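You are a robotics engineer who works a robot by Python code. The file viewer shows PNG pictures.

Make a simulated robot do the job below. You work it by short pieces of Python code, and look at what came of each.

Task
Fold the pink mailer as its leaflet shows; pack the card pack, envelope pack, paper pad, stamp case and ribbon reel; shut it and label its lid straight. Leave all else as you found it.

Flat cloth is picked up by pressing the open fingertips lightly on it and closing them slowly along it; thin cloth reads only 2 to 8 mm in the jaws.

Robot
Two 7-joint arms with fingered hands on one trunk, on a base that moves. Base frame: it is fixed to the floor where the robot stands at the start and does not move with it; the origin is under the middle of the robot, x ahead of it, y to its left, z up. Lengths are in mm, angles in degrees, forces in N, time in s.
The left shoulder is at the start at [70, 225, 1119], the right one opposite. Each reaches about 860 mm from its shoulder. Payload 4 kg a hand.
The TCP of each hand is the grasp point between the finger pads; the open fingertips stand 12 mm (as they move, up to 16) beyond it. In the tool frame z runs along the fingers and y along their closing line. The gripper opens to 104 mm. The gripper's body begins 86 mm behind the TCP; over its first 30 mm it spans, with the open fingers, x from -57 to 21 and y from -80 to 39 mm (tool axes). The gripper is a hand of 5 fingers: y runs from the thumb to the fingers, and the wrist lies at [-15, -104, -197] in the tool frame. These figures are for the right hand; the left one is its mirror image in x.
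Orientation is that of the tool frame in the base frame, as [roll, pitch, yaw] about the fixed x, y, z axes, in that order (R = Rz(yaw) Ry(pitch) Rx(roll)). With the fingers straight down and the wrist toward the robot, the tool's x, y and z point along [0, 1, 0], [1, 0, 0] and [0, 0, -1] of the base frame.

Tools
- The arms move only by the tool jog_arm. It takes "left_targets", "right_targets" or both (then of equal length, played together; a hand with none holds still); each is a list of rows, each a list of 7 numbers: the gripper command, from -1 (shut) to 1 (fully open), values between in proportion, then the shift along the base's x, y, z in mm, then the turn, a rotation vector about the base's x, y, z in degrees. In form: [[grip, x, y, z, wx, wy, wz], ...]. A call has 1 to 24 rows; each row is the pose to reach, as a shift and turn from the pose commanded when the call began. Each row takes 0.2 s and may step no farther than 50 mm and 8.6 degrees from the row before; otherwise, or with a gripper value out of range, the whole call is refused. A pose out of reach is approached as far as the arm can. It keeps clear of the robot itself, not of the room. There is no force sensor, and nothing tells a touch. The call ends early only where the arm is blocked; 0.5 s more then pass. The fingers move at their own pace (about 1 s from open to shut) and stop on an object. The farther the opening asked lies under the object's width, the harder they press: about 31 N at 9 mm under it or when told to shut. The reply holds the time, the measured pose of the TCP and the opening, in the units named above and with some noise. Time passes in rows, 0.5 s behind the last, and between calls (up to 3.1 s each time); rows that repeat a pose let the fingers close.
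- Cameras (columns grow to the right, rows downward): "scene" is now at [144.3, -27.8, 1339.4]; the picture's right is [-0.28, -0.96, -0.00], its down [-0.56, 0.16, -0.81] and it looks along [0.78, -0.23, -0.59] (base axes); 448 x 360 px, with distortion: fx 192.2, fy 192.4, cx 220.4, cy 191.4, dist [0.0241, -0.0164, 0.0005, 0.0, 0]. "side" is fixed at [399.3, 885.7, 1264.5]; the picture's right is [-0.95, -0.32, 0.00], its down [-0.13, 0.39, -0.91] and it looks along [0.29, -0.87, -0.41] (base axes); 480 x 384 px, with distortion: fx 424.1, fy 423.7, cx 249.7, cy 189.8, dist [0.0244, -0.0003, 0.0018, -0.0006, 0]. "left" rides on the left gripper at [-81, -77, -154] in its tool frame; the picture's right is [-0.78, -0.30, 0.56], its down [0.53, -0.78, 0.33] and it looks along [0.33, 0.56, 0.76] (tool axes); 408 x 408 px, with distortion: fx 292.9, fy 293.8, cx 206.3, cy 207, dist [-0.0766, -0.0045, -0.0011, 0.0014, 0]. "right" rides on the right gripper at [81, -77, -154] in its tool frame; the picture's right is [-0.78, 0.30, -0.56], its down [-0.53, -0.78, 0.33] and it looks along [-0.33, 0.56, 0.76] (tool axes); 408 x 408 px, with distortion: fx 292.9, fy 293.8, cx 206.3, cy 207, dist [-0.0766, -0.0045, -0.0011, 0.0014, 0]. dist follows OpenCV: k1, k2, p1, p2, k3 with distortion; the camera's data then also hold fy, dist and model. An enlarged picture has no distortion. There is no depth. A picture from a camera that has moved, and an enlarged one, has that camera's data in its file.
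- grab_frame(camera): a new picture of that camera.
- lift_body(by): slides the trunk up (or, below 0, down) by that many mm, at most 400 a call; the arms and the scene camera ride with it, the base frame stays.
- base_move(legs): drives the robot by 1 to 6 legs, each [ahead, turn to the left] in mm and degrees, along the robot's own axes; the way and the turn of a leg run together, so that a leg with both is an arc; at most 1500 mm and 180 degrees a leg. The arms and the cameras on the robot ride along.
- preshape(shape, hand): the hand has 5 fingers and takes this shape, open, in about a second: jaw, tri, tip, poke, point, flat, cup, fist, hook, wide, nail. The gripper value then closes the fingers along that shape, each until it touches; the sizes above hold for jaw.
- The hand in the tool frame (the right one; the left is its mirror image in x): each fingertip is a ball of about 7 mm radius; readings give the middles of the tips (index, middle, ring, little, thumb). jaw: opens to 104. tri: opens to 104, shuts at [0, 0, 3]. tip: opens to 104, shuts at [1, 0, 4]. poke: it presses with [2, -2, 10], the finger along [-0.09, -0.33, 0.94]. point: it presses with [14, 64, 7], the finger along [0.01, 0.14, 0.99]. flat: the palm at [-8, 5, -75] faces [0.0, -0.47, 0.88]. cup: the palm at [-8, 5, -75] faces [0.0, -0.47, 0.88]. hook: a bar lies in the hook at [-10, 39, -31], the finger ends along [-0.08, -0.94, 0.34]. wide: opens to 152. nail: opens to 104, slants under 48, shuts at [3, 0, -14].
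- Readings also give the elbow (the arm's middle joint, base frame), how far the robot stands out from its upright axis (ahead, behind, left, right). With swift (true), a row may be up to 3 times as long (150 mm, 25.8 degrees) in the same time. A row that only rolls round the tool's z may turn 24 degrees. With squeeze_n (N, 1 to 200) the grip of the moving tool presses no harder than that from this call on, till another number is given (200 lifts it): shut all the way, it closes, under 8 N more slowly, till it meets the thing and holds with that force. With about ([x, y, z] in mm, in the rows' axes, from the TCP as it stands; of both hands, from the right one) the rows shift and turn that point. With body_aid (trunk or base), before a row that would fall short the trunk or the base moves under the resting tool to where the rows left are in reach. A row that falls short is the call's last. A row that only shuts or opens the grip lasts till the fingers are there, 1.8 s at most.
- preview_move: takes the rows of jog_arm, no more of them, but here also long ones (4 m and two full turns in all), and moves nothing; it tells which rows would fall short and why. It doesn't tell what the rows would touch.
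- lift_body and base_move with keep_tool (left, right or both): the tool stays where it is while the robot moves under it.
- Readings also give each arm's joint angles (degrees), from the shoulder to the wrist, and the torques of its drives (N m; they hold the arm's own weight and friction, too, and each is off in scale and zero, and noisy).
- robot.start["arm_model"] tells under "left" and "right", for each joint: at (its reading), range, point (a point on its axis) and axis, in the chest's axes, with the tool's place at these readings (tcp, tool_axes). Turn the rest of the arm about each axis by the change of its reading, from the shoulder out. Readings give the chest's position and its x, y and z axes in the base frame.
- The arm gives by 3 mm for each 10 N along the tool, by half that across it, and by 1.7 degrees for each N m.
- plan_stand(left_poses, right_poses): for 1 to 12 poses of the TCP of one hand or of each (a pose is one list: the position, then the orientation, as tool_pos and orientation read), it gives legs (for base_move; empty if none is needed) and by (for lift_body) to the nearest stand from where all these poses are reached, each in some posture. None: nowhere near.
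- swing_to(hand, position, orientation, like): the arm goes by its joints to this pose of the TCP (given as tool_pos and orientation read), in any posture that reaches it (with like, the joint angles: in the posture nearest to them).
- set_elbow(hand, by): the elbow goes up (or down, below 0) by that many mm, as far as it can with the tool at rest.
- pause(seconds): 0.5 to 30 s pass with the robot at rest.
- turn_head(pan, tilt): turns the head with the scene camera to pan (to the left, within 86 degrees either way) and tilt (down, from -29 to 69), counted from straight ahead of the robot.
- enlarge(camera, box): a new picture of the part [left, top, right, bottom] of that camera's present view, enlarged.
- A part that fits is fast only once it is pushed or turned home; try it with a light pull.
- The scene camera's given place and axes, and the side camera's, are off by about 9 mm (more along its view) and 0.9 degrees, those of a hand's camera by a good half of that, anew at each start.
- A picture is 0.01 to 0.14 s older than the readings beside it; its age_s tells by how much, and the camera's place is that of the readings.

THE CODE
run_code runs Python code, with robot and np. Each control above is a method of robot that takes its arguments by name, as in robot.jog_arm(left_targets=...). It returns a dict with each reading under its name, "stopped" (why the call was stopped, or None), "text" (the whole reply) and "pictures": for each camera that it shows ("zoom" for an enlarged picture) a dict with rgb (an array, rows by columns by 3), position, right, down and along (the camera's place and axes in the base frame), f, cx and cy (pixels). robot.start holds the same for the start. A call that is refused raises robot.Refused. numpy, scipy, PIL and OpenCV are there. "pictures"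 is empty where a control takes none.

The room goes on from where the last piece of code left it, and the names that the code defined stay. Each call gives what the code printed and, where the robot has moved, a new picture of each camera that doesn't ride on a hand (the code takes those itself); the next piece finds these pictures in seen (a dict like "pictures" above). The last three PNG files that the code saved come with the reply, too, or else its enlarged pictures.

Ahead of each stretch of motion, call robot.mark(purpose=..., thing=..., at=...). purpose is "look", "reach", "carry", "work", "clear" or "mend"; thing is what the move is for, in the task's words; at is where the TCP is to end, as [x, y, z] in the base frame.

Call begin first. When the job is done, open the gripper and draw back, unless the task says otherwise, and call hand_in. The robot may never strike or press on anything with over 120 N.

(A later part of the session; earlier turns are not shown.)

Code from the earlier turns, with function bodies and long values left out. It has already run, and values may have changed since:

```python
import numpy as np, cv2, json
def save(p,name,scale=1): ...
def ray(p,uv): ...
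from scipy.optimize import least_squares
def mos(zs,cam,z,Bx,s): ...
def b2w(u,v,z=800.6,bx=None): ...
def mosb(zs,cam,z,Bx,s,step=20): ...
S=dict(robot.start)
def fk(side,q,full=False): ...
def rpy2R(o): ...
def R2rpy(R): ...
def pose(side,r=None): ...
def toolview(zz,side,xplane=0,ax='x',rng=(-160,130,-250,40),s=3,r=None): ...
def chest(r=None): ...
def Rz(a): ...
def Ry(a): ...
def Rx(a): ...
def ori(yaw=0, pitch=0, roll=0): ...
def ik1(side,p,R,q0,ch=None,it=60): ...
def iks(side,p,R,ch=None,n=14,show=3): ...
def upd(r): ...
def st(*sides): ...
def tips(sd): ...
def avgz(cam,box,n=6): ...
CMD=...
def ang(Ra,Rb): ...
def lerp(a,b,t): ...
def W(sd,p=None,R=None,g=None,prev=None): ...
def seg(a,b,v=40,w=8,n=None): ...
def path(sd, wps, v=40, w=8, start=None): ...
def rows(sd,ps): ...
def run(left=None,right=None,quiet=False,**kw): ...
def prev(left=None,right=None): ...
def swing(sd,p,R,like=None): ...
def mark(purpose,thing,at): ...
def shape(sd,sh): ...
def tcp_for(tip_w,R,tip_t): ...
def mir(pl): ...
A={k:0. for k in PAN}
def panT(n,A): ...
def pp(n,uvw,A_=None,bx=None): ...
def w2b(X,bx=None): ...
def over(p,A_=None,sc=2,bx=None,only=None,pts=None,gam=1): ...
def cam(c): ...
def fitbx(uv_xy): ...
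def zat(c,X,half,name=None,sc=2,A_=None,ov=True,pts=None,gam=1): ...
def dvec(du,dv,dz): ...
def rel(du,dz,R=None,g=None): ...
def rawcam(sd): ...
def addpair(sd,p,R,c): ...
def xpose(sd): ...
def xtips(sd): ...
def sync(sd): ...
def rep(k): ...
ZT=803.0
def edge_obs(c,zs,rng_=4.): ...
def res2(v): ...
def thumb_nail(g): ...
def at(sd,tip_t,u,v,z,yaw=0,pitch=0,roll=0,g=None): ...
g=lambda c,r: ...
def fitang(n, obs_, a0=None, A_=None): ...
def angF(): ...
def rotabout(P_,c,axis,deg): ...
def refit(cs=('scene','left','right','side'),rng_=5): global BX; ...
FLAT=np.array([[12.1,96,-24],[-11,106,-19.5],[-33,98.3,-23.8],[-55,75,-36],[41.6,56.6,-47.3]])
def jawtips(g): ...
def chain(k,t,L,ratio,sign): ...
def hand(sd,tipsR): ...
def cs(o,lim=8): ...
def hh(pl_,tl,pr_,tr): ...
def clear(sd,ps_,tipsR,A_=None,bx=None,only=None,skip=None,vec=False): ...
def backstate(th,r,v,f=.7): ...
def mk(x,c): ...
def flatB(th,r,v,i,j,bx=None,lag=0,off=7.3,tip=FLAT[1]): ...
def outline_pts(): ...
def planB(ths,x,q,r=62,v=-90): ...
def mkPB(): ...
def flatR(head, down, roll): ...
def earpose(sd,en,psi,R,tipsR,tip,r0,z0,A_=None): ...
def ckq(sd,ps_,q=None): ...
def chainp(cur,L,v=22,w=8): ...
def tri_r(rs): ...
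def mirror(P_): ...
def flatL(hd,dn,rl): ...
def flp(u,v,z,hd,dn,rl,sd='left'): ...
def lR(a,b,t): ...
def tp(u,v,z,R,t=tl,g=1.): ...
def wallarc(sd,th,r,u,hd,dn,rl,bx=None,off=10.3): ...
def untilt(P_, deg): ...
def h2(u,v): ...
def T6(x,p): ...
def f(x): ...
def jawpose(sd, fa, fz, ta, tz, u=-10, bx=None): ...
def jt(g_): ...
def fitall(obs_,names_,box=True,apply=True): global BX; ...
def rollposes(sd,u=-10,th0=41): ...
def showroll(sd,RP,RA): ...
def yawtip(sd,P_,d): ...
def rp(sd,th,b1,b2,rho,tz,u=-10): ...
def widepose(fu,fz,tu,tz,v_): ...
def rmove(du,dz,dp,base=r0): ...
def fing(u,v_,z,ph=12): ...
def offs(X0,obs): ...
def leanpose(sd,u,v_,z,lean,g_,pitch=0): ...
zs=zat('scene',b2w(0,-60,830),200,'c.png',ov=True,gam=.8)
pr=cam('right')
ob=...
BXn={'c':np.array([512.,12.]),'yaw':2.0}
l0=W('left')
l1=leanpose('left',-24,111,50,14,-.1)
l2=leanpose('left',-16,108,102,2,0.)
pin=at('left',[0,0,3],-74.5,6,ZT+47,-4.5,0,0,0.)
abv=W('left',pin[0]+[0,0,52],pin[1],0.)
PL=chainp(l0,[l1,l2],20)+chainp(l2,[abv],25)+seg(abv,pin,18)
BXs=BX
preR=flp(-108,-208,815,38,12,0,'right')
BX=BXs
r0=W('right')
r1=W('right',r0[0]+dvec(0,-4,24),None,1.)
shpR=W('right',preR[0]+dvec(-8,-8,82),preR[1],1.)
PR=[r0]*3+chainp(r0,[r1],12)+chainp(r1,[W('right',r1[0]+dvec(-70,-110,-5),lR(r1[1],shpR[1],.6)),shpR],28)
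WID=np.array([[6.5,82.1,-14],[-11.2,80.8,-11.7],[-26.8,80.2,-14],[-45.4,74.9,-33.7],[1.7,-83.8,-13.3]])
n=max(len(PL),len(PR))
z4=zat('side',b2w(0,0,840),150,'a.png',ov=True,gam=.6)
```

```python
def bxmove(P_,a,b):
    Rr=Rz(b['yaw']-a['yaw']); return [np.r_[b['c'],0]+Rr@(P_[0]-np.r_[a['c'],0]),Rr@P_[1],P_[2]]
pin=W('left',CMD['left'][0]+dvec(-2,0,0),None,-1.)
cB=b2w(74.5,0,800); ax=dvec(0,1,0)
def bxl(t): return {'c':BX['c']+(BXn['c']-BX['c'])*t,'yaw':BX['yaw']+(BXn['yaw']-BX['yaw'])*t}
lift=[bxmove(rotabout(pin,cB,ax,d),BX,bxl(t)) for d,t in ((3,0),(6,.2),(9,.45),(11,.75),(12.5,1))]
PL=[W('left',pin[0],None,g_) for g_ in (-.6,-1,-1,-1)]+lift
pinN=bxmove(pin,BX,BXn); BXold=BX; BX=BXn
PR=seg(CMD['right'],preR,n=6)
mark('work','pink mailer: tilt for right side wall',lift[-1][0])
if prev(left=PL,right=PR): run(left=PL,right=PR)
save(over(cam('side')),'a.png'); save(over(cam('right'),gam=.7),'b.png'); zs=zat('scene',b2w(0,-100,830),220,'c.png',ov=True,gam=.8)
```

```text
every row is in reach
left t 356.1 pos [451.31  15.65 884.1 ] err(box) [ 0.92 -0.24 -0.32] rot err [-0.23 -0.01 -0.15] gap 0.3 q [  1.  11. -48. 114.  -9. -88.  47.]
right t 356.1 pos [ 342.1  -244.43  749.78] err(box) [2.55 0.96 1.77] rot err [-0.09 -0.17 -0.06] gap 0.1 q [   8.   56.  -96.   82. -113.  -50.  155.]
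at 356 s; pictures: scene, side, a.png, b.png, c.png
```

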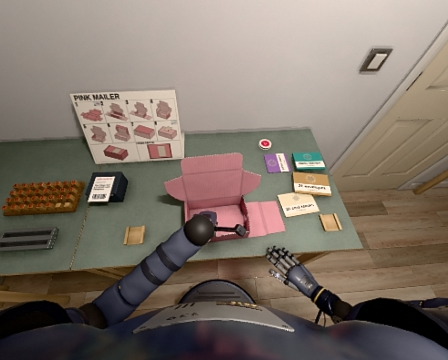

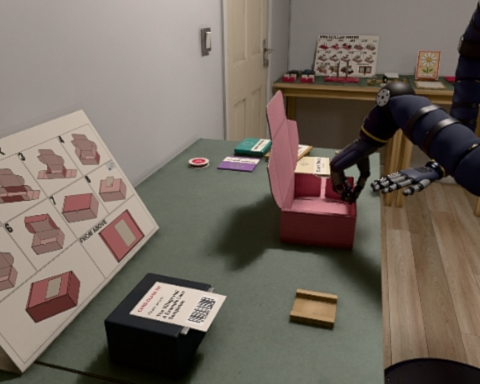

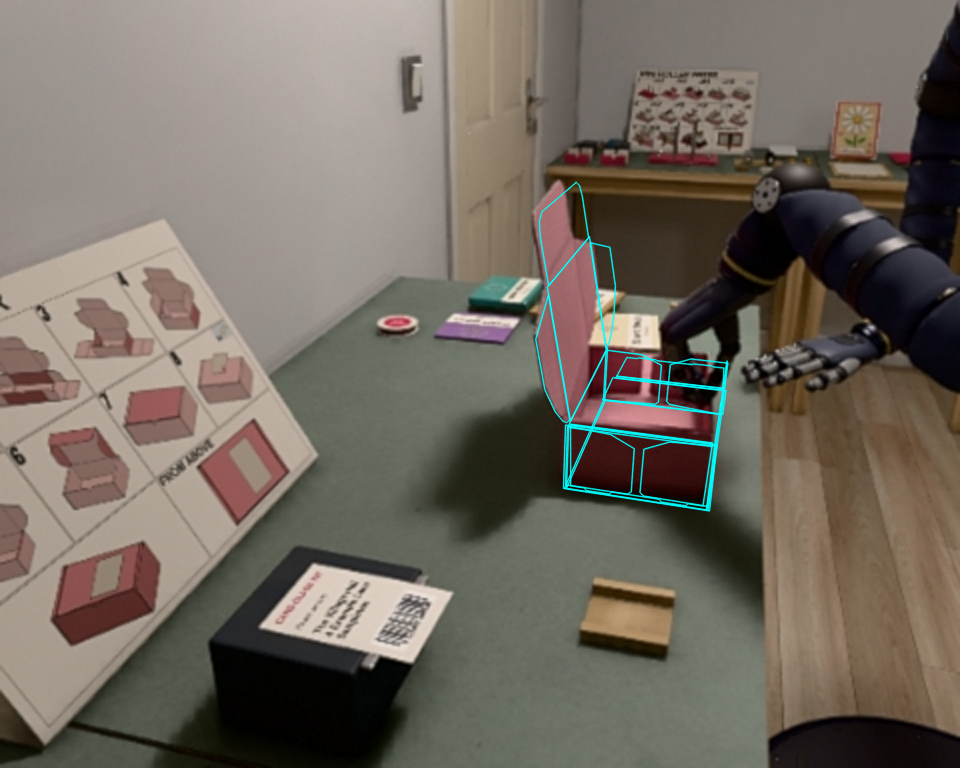

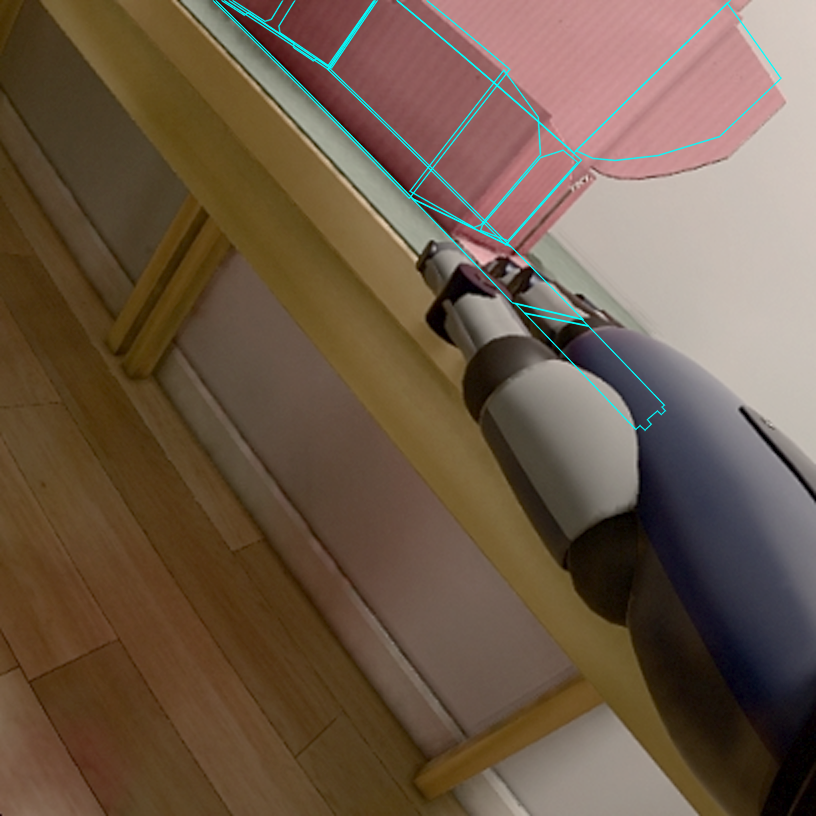

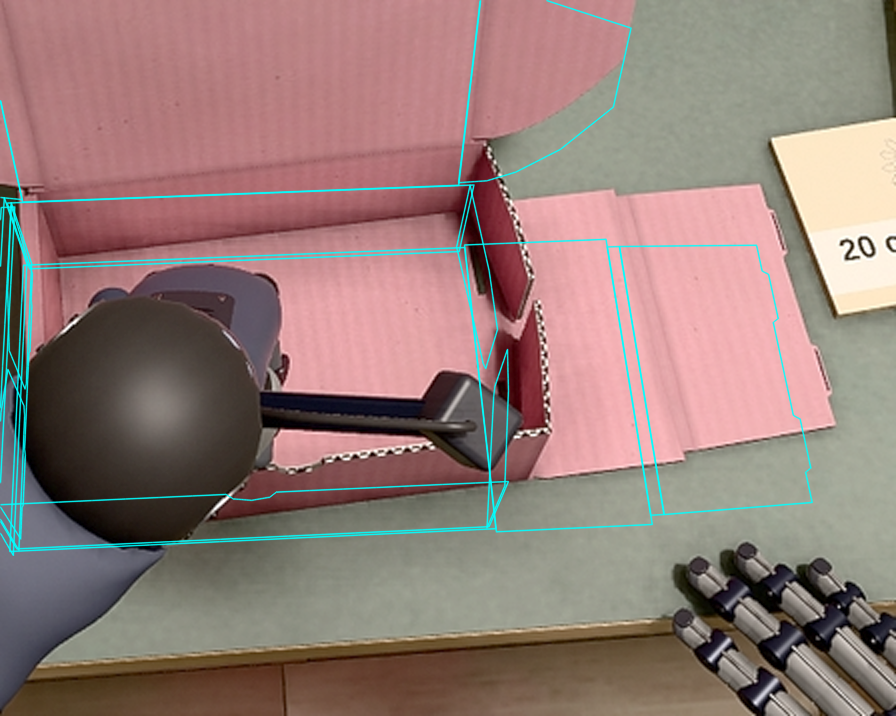

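```python
BX=BXold
print(S['left_fingertips']); print(np.round(w2b(xtips('left')),1))
save(over(cam('left'),gam=.7),'a.png'); z4=zat('side',b2w(-40,20,860),110,'b.png',ov=True,gam=.6); zs=zat('scene',b2w(0,-100,830),220,'c.png',ov=True,gam=.8)
```

```text
[[-10.1, 2.4, 2.2], [10.4, -0.3, 1.7], [28.2, 0.9, 0.8], [42.8, 2.7, -11.7], [-0.4, 3.0, -2.4]]
[[-69.7  20.9  78.7]
 [-68.3  41.5  79.3]
 [-63.6  58.7  79.5]
 [-56.5  72.5  91. ]
 [-66.3  30.2  82.8]]
at 356 s; pictures: a.png, b.png, c.png
```

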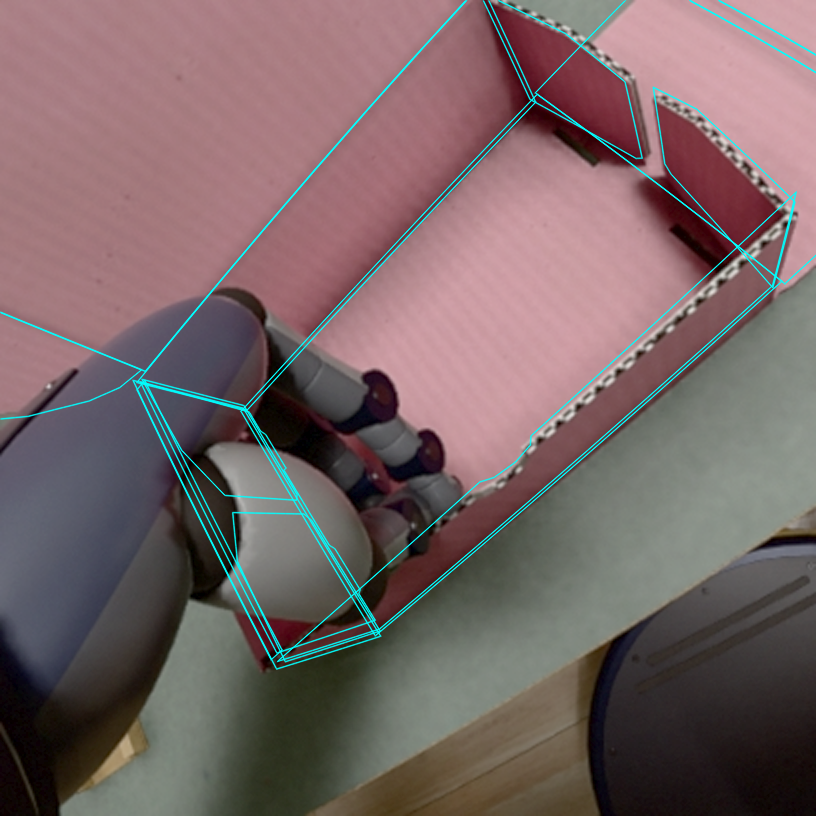

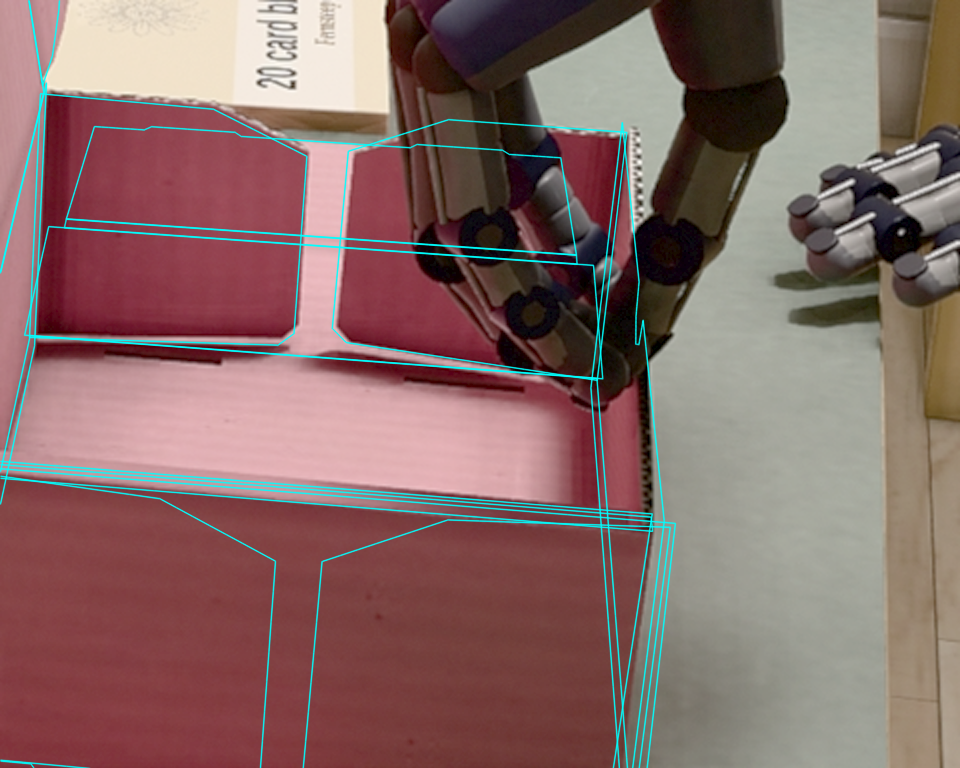

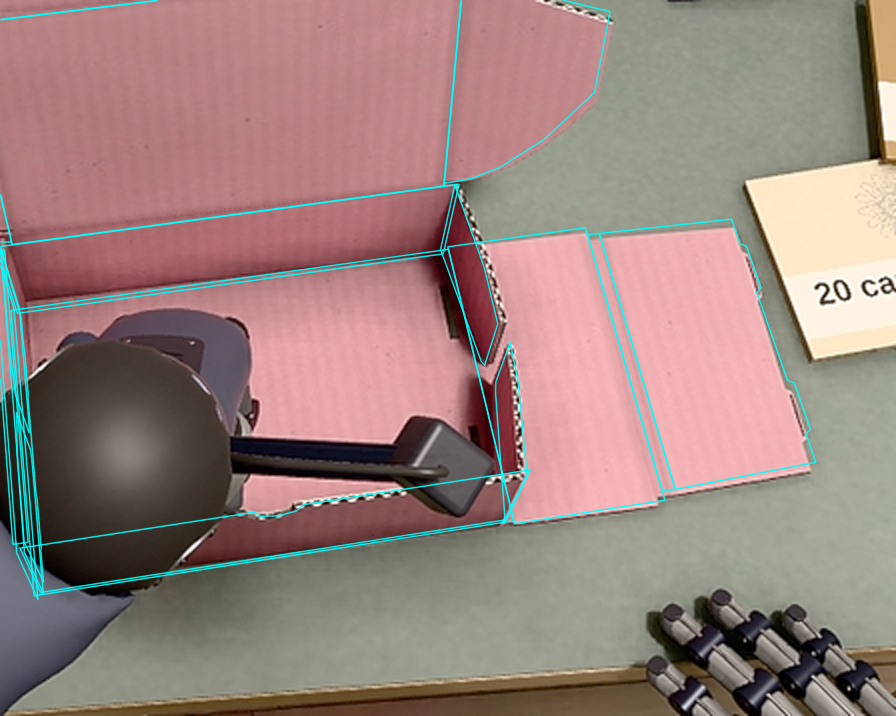

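```python
pl=cam('left')
ob=[(zs,h2(732,228),'iR',(69,-271)),(zs,h2(810,472),'iR',(-69,-271)),(zs,h2(587,234),'oR',(76,-191.5)),(zs,h2(659,505),'oR',(-76,-191.5)),(z4,h2(651,527),'oL',(-76,191.5,-3)),
(pl,h2(266,670),'oL',(-76,191.5,-3)),(pl,h2(558,131),'base',(55,-109.5)),(pl,h2(598,163),'base',(24,-109.5)),(pl,h2(673,229),'base',(-24,-109.5)),(pl,h2(793,213),'F',(-149.5,-113,-1.5)),(zs,h2(447,286),'base',(55,-109.5))]
fitall(ob,[])
pin=at('left',[0,0,3],-76,19,ZT+42,-4.5,0,0,-.3)
o1=W('left',CMD['left'][0]+[0,0,3],None,-.3)
PL=[o1]+chainp(o1,[W('left',pin[0]+[0,0,26],lR(o1[1],pin[1],.7),-.3),pin],16,6)+[W('left',pin[0],pin[1],-1.)]
mark('mend','pink mailer: front wall (hold)',pin[0])
if prev(left=PL): run(left=PL,squeeze_n=200)
print(S['left_fingertips']); save(over(cam('left'),gam=.7),'a.png')
```

```text
BX [524.9  -3.1   7. ] {} res [0.6 1.2 0.6 1.6 2.6 1.9 2.8 0.7 2.  1.3 2.1]
every row is in reach
left t 359.2 pos [447.96   6.13 847.04] err(box) [ 0.72 -0.52 -0.96] rot err [-0.44  0.34 -0.38] gap 0.3 q [ -4.  12. -55. 108. -28. -76.  61.]
[[-6.4, 3.8, 4.1], [11.3, 3.9, 2.9], [27.6, 2.1, 1.0], [41.9, 1.8, -11.9], [-1.3, -7.9, 1.7]]
at 359 s; pictures: scene, side, a.png
```

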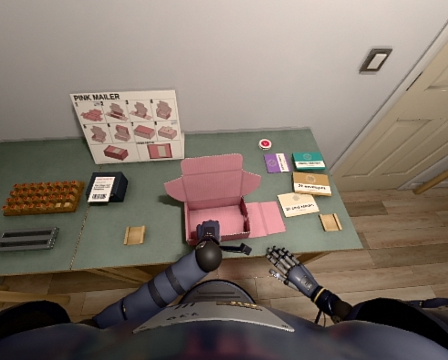

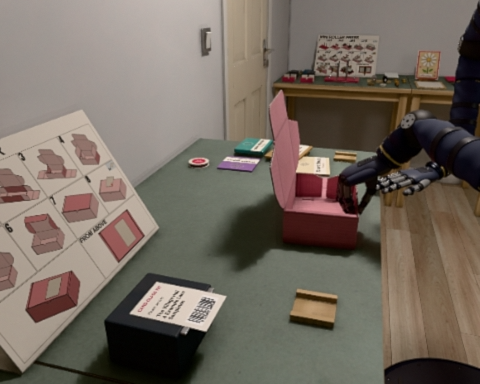

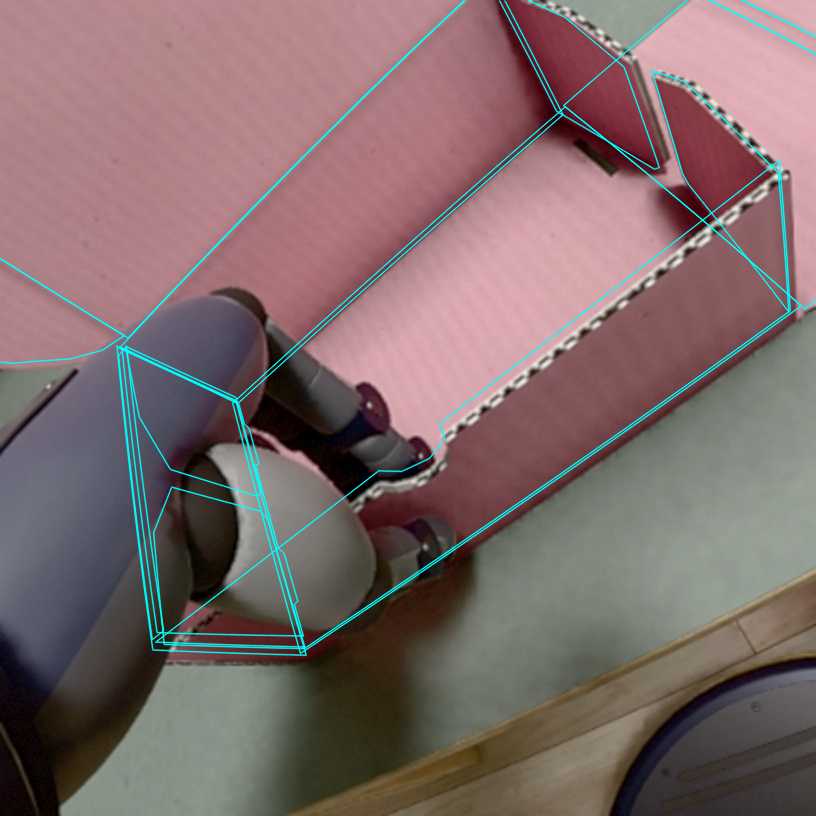

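```python
BX={'c':BX['c']+dvec(-2.5,0,0)[:2],'yaw':BX['yaw']+.3}
pin=W('left'); cB=b2w(74.5,0,800); ax=dvec(0,1,0)
lift=[bxmove(rotabout(pin,cB,ax,d),BX,bxl(t)) for d,t in ((1.5,0),(4,.1),(7,.35),(9.5,.6),(11.5,.85),(12.5,1))]
pinN=bxmove(pin,BX,BXn); BXold=BX; BX=BXn
mark('work','pink mailer: tilt for right side wall',lift[-1][0])
if prev(left=lift): run(left=lift)
save(over(cam('side')),'a.png'); save(over(cam('right'),gam=.7),'b.png'); zs=zat('scene',b2w(0,-100,830),220,'c.png',ov=True,gam=.8)
```

```text
every row is in reach
left t 360.9 pos [453.81  27.45 877.72] err(box) [ 1.89 -1.92 -1.15] rot err [-0.47 -0.14 -0.09] gap 0.3 q [  1.  14. -47. 114.  -7. -86.  47.]
at 361 s; pictures: scene, side, a.png, b.png, c.png
```

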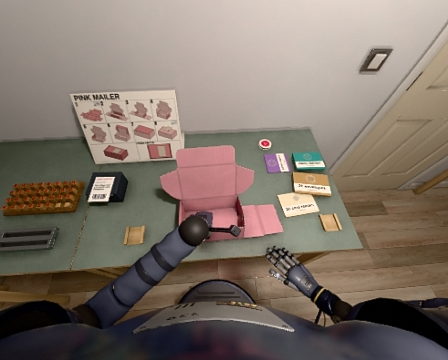

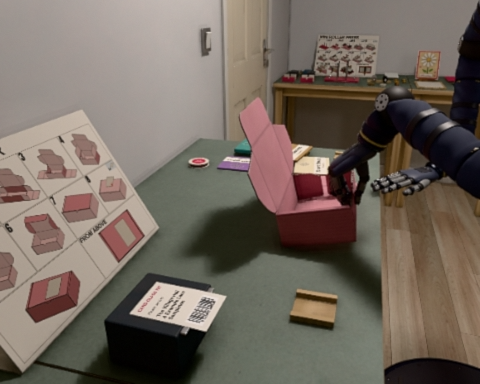

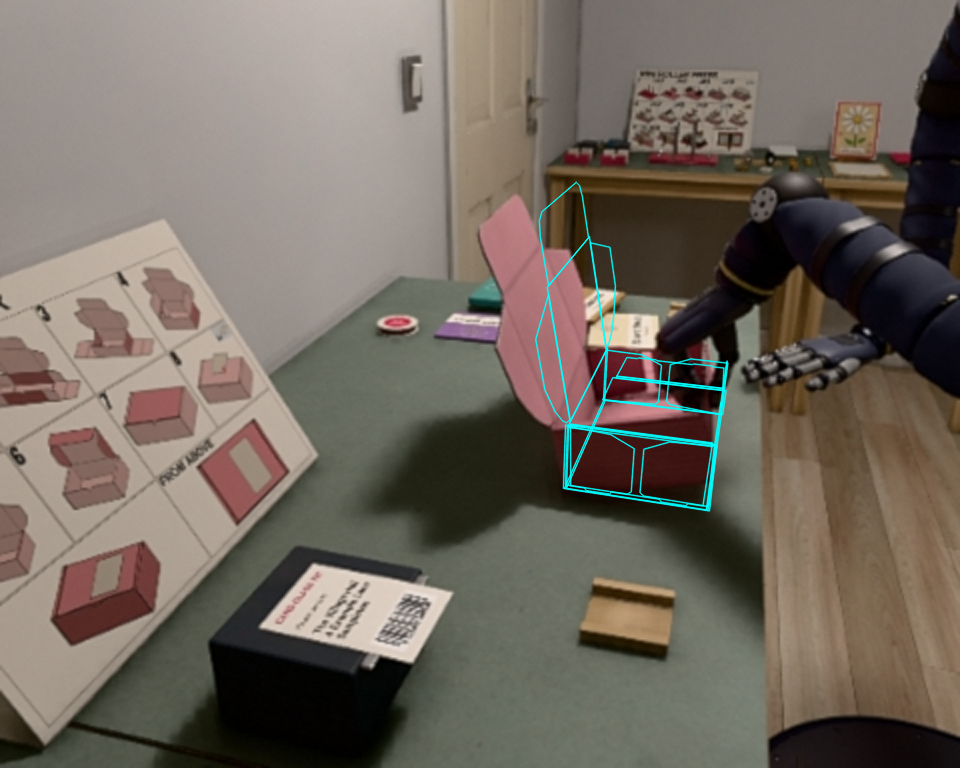

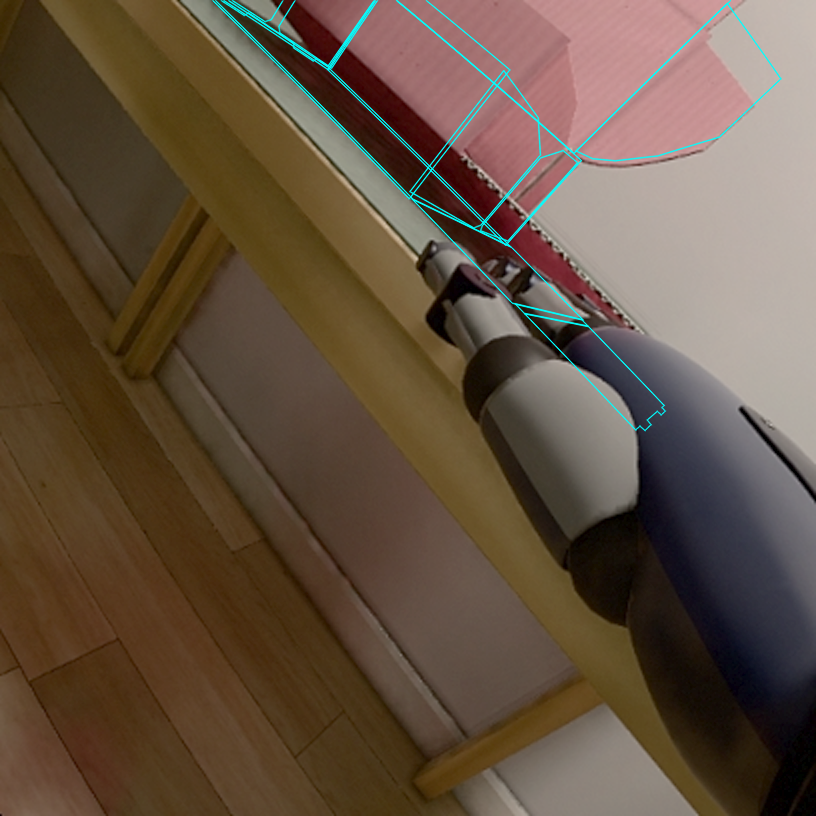

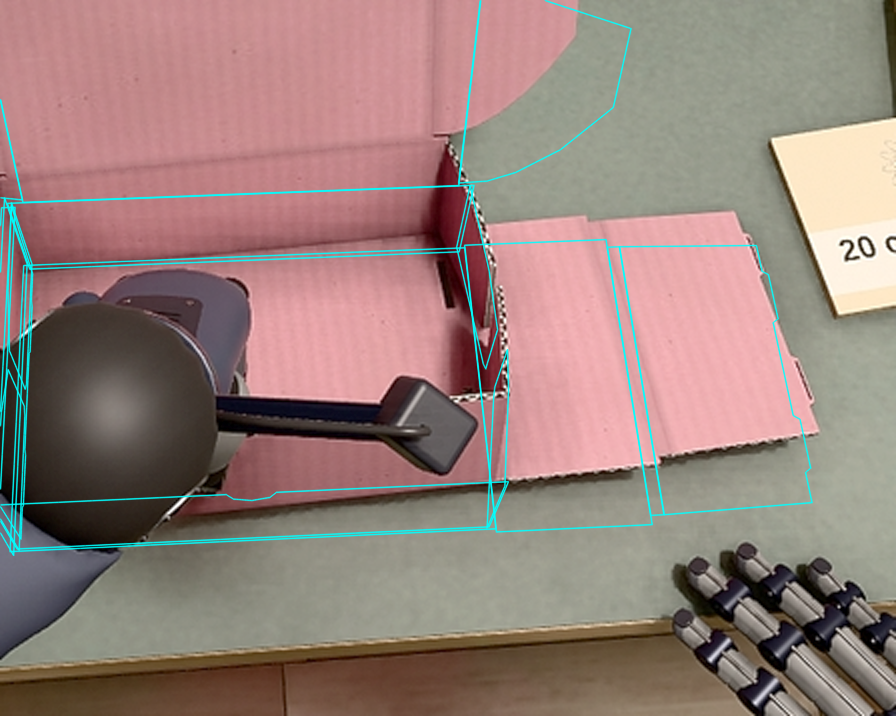

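```python
ps=cam('side'); pr=cam('right')
obs=[(zs,h2(735,211),(69,-271,0)),(zs,h2(817,432),(-69,-271,0)),(zs,h2(586,216),(76,-191.5,0)),(zs,h2(657,463),(-76,-191.5,0)),(pr,h2(462,155),(-76,-116,-1.5)),(ps,h2(561,484),(76,117,-3)),(ps,h2(708,483),(-76,117,-3))]
def f(x):
    out=[]
    for p,px,pt in obs:
        o,v_=ray(p,px); out+=list(np.cross(T6(x,pt)-o,v_))
    out.append((T6(x,(74.5,-116,-3))[2]-800)*.5); out.append((T6(x,(74.5,116,-3))[2]-800)*.5)
    return np.array(out)
s_=least_squares(f,[0,0,15,0,13,0]); print(s_.x.round(1),np.abs(s_.fun).max())
for pt in ((-76,-116,-3),(-76,-191,-3),(-69,-271,-3),(69,-271,-3),(74.5,-116,-3),(74.5,116,-3)): print(pt,w2b(T6(s_.x,pt)).round(1))
a_,b_=T6(s_.x,(74.5,-116,-3)),T6(s_.x,(74.5,116,-3)); yaw=np.degrees(np.arctan2(-(b_-a_)[0],(b_-a_)[1])); BX={'c':((a_+b_)/2-Rz(yaw)@np.array([74.5,0,0]))[:2],'yaw':yaw}; print(BX)
und=flp(-50,-172,814,39,12,0,'right')
arcT=((25,43,12),(45,50,12),(65,59,12),(80,66,12),(92,70,12))
arc=[wallarc('right',th,57,-44,hd,dn,0,off=12.5) for th,hd,dn in arcT]
PR=seg(CMD['right'],und,22); n1=len(PR)
l0=W('left'); cB=b2w(74.5,0,800); ax=dvec(0,1,0)
dn_=[rotabout(l0,cB,ax,-d) for d in (3,6.5,10,12.5)]; e=dn_[-1]; print(np.round(w2b(e[0]),1))
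down=dn_[:3]+[[e[0]+[0,0,-2],e[1],-1],[e[0]+[0,0,-7],e[1],-1]]
PL=[CMD['left']]*(n1-1)+down
PR+=[und]*(len(PL)-n1)+chainp(und,arc[:3],20)
mark('work','pink mailer: right side wall',arc[-1][0])
if prev(left=PL,right=PR): run(left=PL,right=PR)
save(over(cam('scene'),{'oR':65}),'a.png'); save(over(cam('left'),{'oR':65}),'b.png'); save(over(cam('right'),{'oR':65}),'c.png')
```

```text
[ 8.5  4.1 19.3  0.8 11.3  2.9] 4.490346628488965
(-76, -116, -3) [ -60.7 -115.9   29. ]
(-76, -191, -3) [ -57.1 -190.8   27.6]
(-69, -271, -3) [ -46.3 -270.4   24.7]
(69, -271, -3) [  88.8 -263.3   -2.4]
(74.5, -116, -3) [  86.7 -108.2   -0.5]
(74.5, 116, -3) [ 75.4 123.5   3.9]
{'c': array([518.47,  16.26]), 'yaw': np.float64(4.788219341584892)}
[-79.1  18.6  43.7]
every row is in reach
left t 363.8 pos [441.72  24.73 846.19] err(box) [ 3.28 -3.7   6.44] rot err [-0.53 -0.64 -0.34] gap 0.3 q [ -6.  16. -53. 111. -26. -72.  56.]
right t 363.8 pos [ 442.68 -207.93  783.84] err(box) [ 2.67 -0.31  2.32] rot err [ 0.21 -0.24  0.02] gap 0.1 q [  50.   49. -134.   80. -121.  -46.  173.]
at 364 s; pictures: scene, side, a.png, b.png, c.png
```

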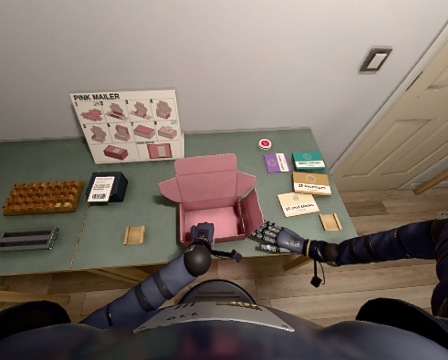

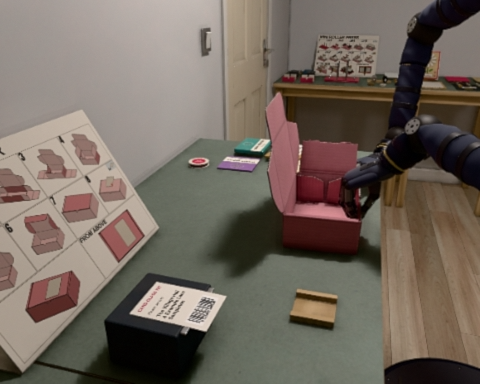

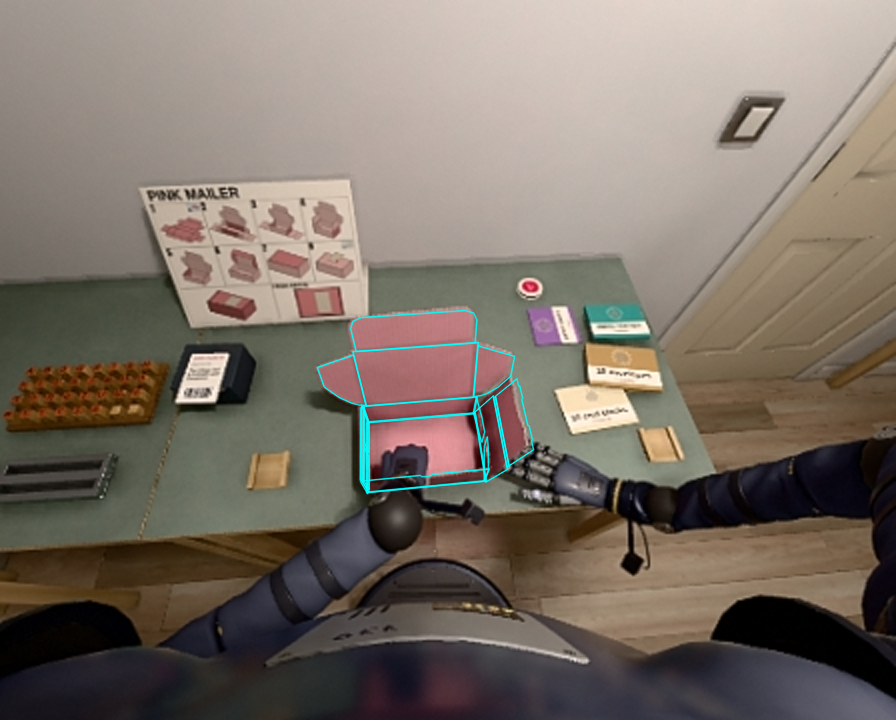

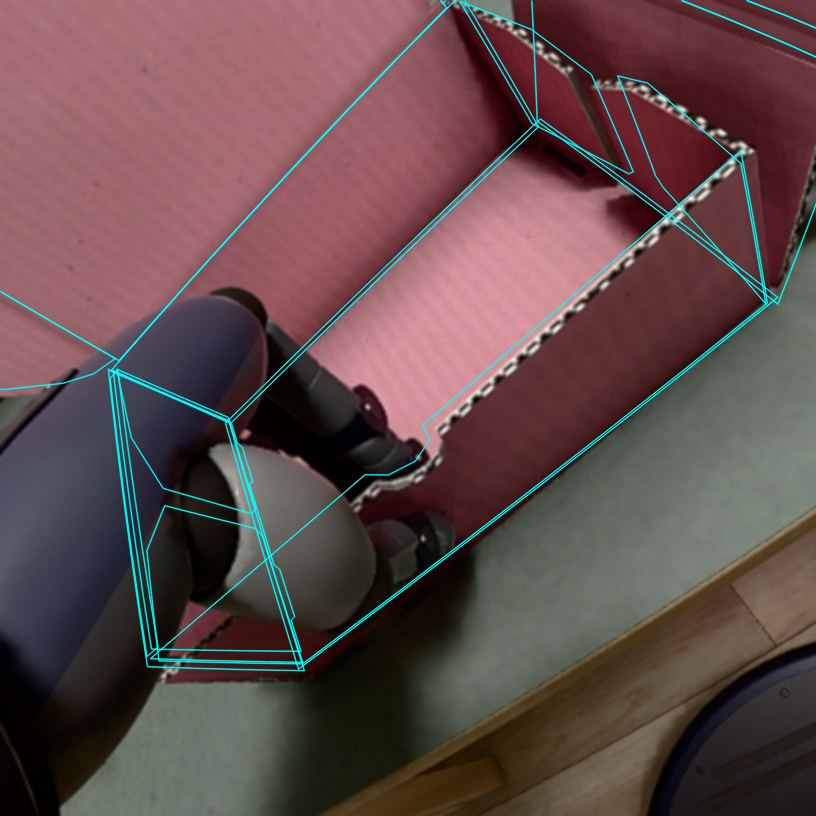

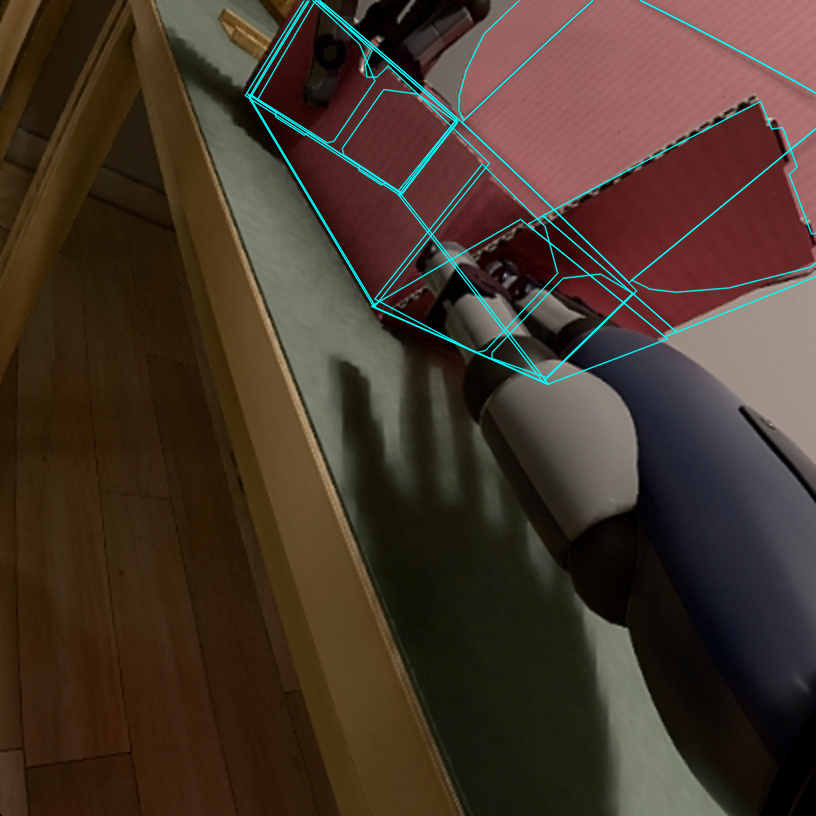

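```python
pr=cam('right'); pl=cam('left')
ob=[(pl,h2(750,150),'F',(-149.5,-113,-1.5)),(pl,h2(165,680),'oL',(-76,191.5,-3)),(pl,h2(441,431),'F',(-149.5,-11,-1.5)),(pl,h2(549,150),'base',(55,-109.5)),(pr,h2(381,320),'oR',(-76,-116,-3)),(pr,h2(756,97),'iR',(-69,-271,-1.5)),(cam('side'),h2(717,501),'oL',(-76,116,-3)),(cam('side'),h2(566,491),'oL',(76,116,-3))]
A['oR']=66; fitall(ob[:6],['oR'])
fin=[wallarc('right',80,57,-44,66,12,0,off=12.5),wallarc('right',93,57,-44,70,12,0,off=11)]
PR1=chainp(CMD['right'],fin,14)
shp=at('right',[0,0,0],-14,-116-188,ZT+82,88,44,0,1.)
V=[flp(-44,-165,ZT+50,70,12,0,'right'),flp(-44,-215,ZT+48,74,8,0,'right'),flp(-36,-250,ZT+80,80,0,0,'right'),shp]
PR2=chainp(fin[-1],V,30)
RP,RA=rollposes('right',th0=40)
PR3=chainp(shp,RP,25)
prev(right=PR1); prev(right=PR1+PR2); prev(right=PR1+PR2+PR3)
for ok,q in ckq('right',PR1+PR2+PR3)[::3]: print('  ',ok,q)
print(S['right_elbow']); 
for P_ in (fin[-1],shp,RP[5],RP[-1]): iks('right',P_[0],P_[1],n=14,show=3); print()
```

```text
BX [515.3  15.5   7. ] {'oR': np.float64(68.4)} res [1.9 4.6 1.  1.7 2.  1.5]
right hand would fall short: row 2, 3 (row 2: joint 3, 7 at its end (1 is at the shoulder); short by 8.0 mm and 5.0 degrees; another posture of the arm reaches the last pose; with body_aid the robot looks for a place from which the rows are in reach)
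right hand would fall short: row 2, 3, 4, 5, 6, 7, 8, 9, 10, 11, 12, 13 (row 2: joint 3, 7 at its end (1 is at the shoulder); short by 8.0 mm and 5.0 degrees; another posture of the arm reaches the last pose; with body_aid the robot looks for a place from which the rows are in reach)
right hand would fall short: row 2, 3, 4, 5, 6, 7, 8, 9, 10, 11, 12, 13, 14, 15, 16, 17, 18, 19, 20, 21, 22, 23, 24 (row 2: joint 3, 7 at its end (1 is at the shoulder); short by 18.0 mm and 8.0 degrees; another posture of the arm reaches the last pose; with body_aid the robot looks for a place from which the rows are in reach)
   False [  58.   43. -147.   79. -115.  -51.  172.]
   False [  60.   43. -147.   79. -122.  -49.  172.]
   False [  56.   45. -147.   68. -128.  -61.  172.]
   False [  57.   46. -147.   63. -135.  -74.  172.]
   False [  59.   42. -147.   57. -136.  -85.  172.]
   False [  51.   33. -147.   47. -133.  -99.  172.]
   False [  60.   38. -147.   66. -135.  -85.  172.]
   False [  63.   34. -147.   72. -131.  -80.  172.]
   False [  64.   29. -147.   75. -127.  -75.  172.]
   False [  72.   31. -147.   87. -124.  -49.  172.]
   False [  79.   28. -147.   94. -118.  -25.  172.]
   False [  83.   23. -147.   96. -111.   -5.  172.]
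[341.8, -466.6, 1201.7]
   right margin 68 [ 13.  50. -62.  76. -31.  43.  52.] elbow [ 235. -468. 1140.]
   right margin 59 [ -4.  37. -27.  76. -65.  56.  68.] elbow [ 176. -419. 1090.]
   right margin 58 [ 29.  53. -89.  76.  -5.  39.  36.] elbow [ 280. -477. 1169.]

   right margin 19 [  49.   40. -105.   31.    2.   96.   39.] elbow [ 371. -426. 1180.]
   right margin 18 [  53.   38. -122.   31.   15.   97.   35.] elbow [ 385. -420. 1190.]
   right margin 18 [ 42.  40. -81.  31. -17.  97.  45.] elbow [ 354. -426. 1164.]

   right margin 32 [ 43.  30. -97.  47.   4.  83.  38.] elbow [ 374. -375. 1139.]
   right margin 32 [ 36.  30. -81.  47.  -9.  83.  44.] elbow [ 354. -374. 1122.]
   right margin 31 [ 33.  29. -71.  47. -17.  84.  47.] elbow [ 342. -371. 1111.]

   right margin 56 [ 37.  36. -73.  88.  80. -52. -61.] elbow [ 349. -407. 1142.]
   right margin 53 [  27.   32.  -56.   88. -108.   62.  116.] elbow [ 316. -388. 1106.]
   right margin 52 [ 45.  37. -84.  88. -94.  46. 120.] elbow [ 370. -413. 1166.]
at 364 s; pictures: scene, side
```

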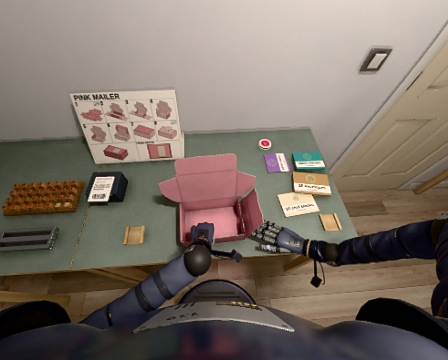

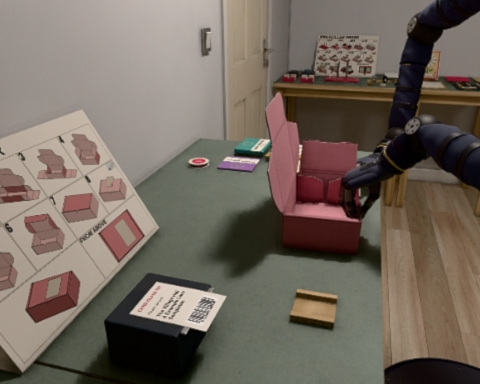

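```python
for hd,dn,rl in ((59,12,0),(59,12,12),(59,12,-12),(62,20,12),(62,20,-12),(55,12,0),(62,25,0),(66,20,20),(66,20,-20)):
    f_=[wallarc('right',80,57,-40,hd,dn,rl,off=13),wallarc('right',92,57,-40,hd,dn,rl,off=12)]
    o=ckq('right',chainp(CMD['right'],f_,14))
    print(hd,dn,rl,all(a for a,_ in o),o[-1][1],cs(clear('right',f_[-1],FLAT,{'oR':92},only=['oR','sR','iR','F']),8))
```

```text
59 12 0 True [  57.   45. -141.   83. -115.  -46.  170.] oR:-1(indextip) F:5(indextip)
59 12 12 False [  59.   43. -147.   88. -106.  -47.  172.] oR:-2(indextip) sR:7(indextip) F:5(indextip)
59 12 -12 True [  51.   49. -130.   83. -120.  -41.  159.] oR:0(indextip) F:6(indextip)
62 20 12 False [  66.   47. -147.   94. -107.  -34.  172.] oR:-1(indextip) sR:6(indextip) F:5(indextip)
62 20 -12 True [  58.   52. -133.   90. -121.  -29.  160.] oR:2(middletip) F:8(indextip)
55 12 0 True [  50.   50. -131.   85. -116.  -41.  167.] oR:-3(indextip) F:4(indextip)
62 25 0 True [  65.   52. -139.   95. -117.  -24.  169.] oR:0(indextip) sR:8(indextip) F:6(indextip)
66 20 20 False [  67.   47. -147.   98. -104.  -31.  172.] oR:0(indextip) sR:5(indextip) F:6(indextip)
66 20 -20 True [  60.   51. -134.   88. -127.  -31.  157.] oR:2(middletip)
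at 364 s; pictures: none, as the robot has not moved
```

```python
f_=[wallarc('right',80,57,-40,61,17,-8,off=13),wallarc('right',93,57,-40,62,20,-12,off=10)]
PR=chainp(CMD['right'],f_,12)
if prev(right=PR): run(right=PR)
AA={'oR':90,'eFR':90,'eBR':90}
save(over(cam('scene'),AA),'a.png'); save(over(cam('left'),AA,gam=.7),'b.png'); save(over(cam('right'),AA),'c.png')
```

```text
every row is in reach
right t 365.1 pos [ 464.18 -202.04  806.42] err(box) [ 0.67 -2.89  2.59] rot err [ 0.19 -0.41  0.05] gap 0.1 q [  58.   52. -132.   90. -121.  -30.  159.]
at 365 s; pictures: scene, side, a.png, b.png, c.png
```

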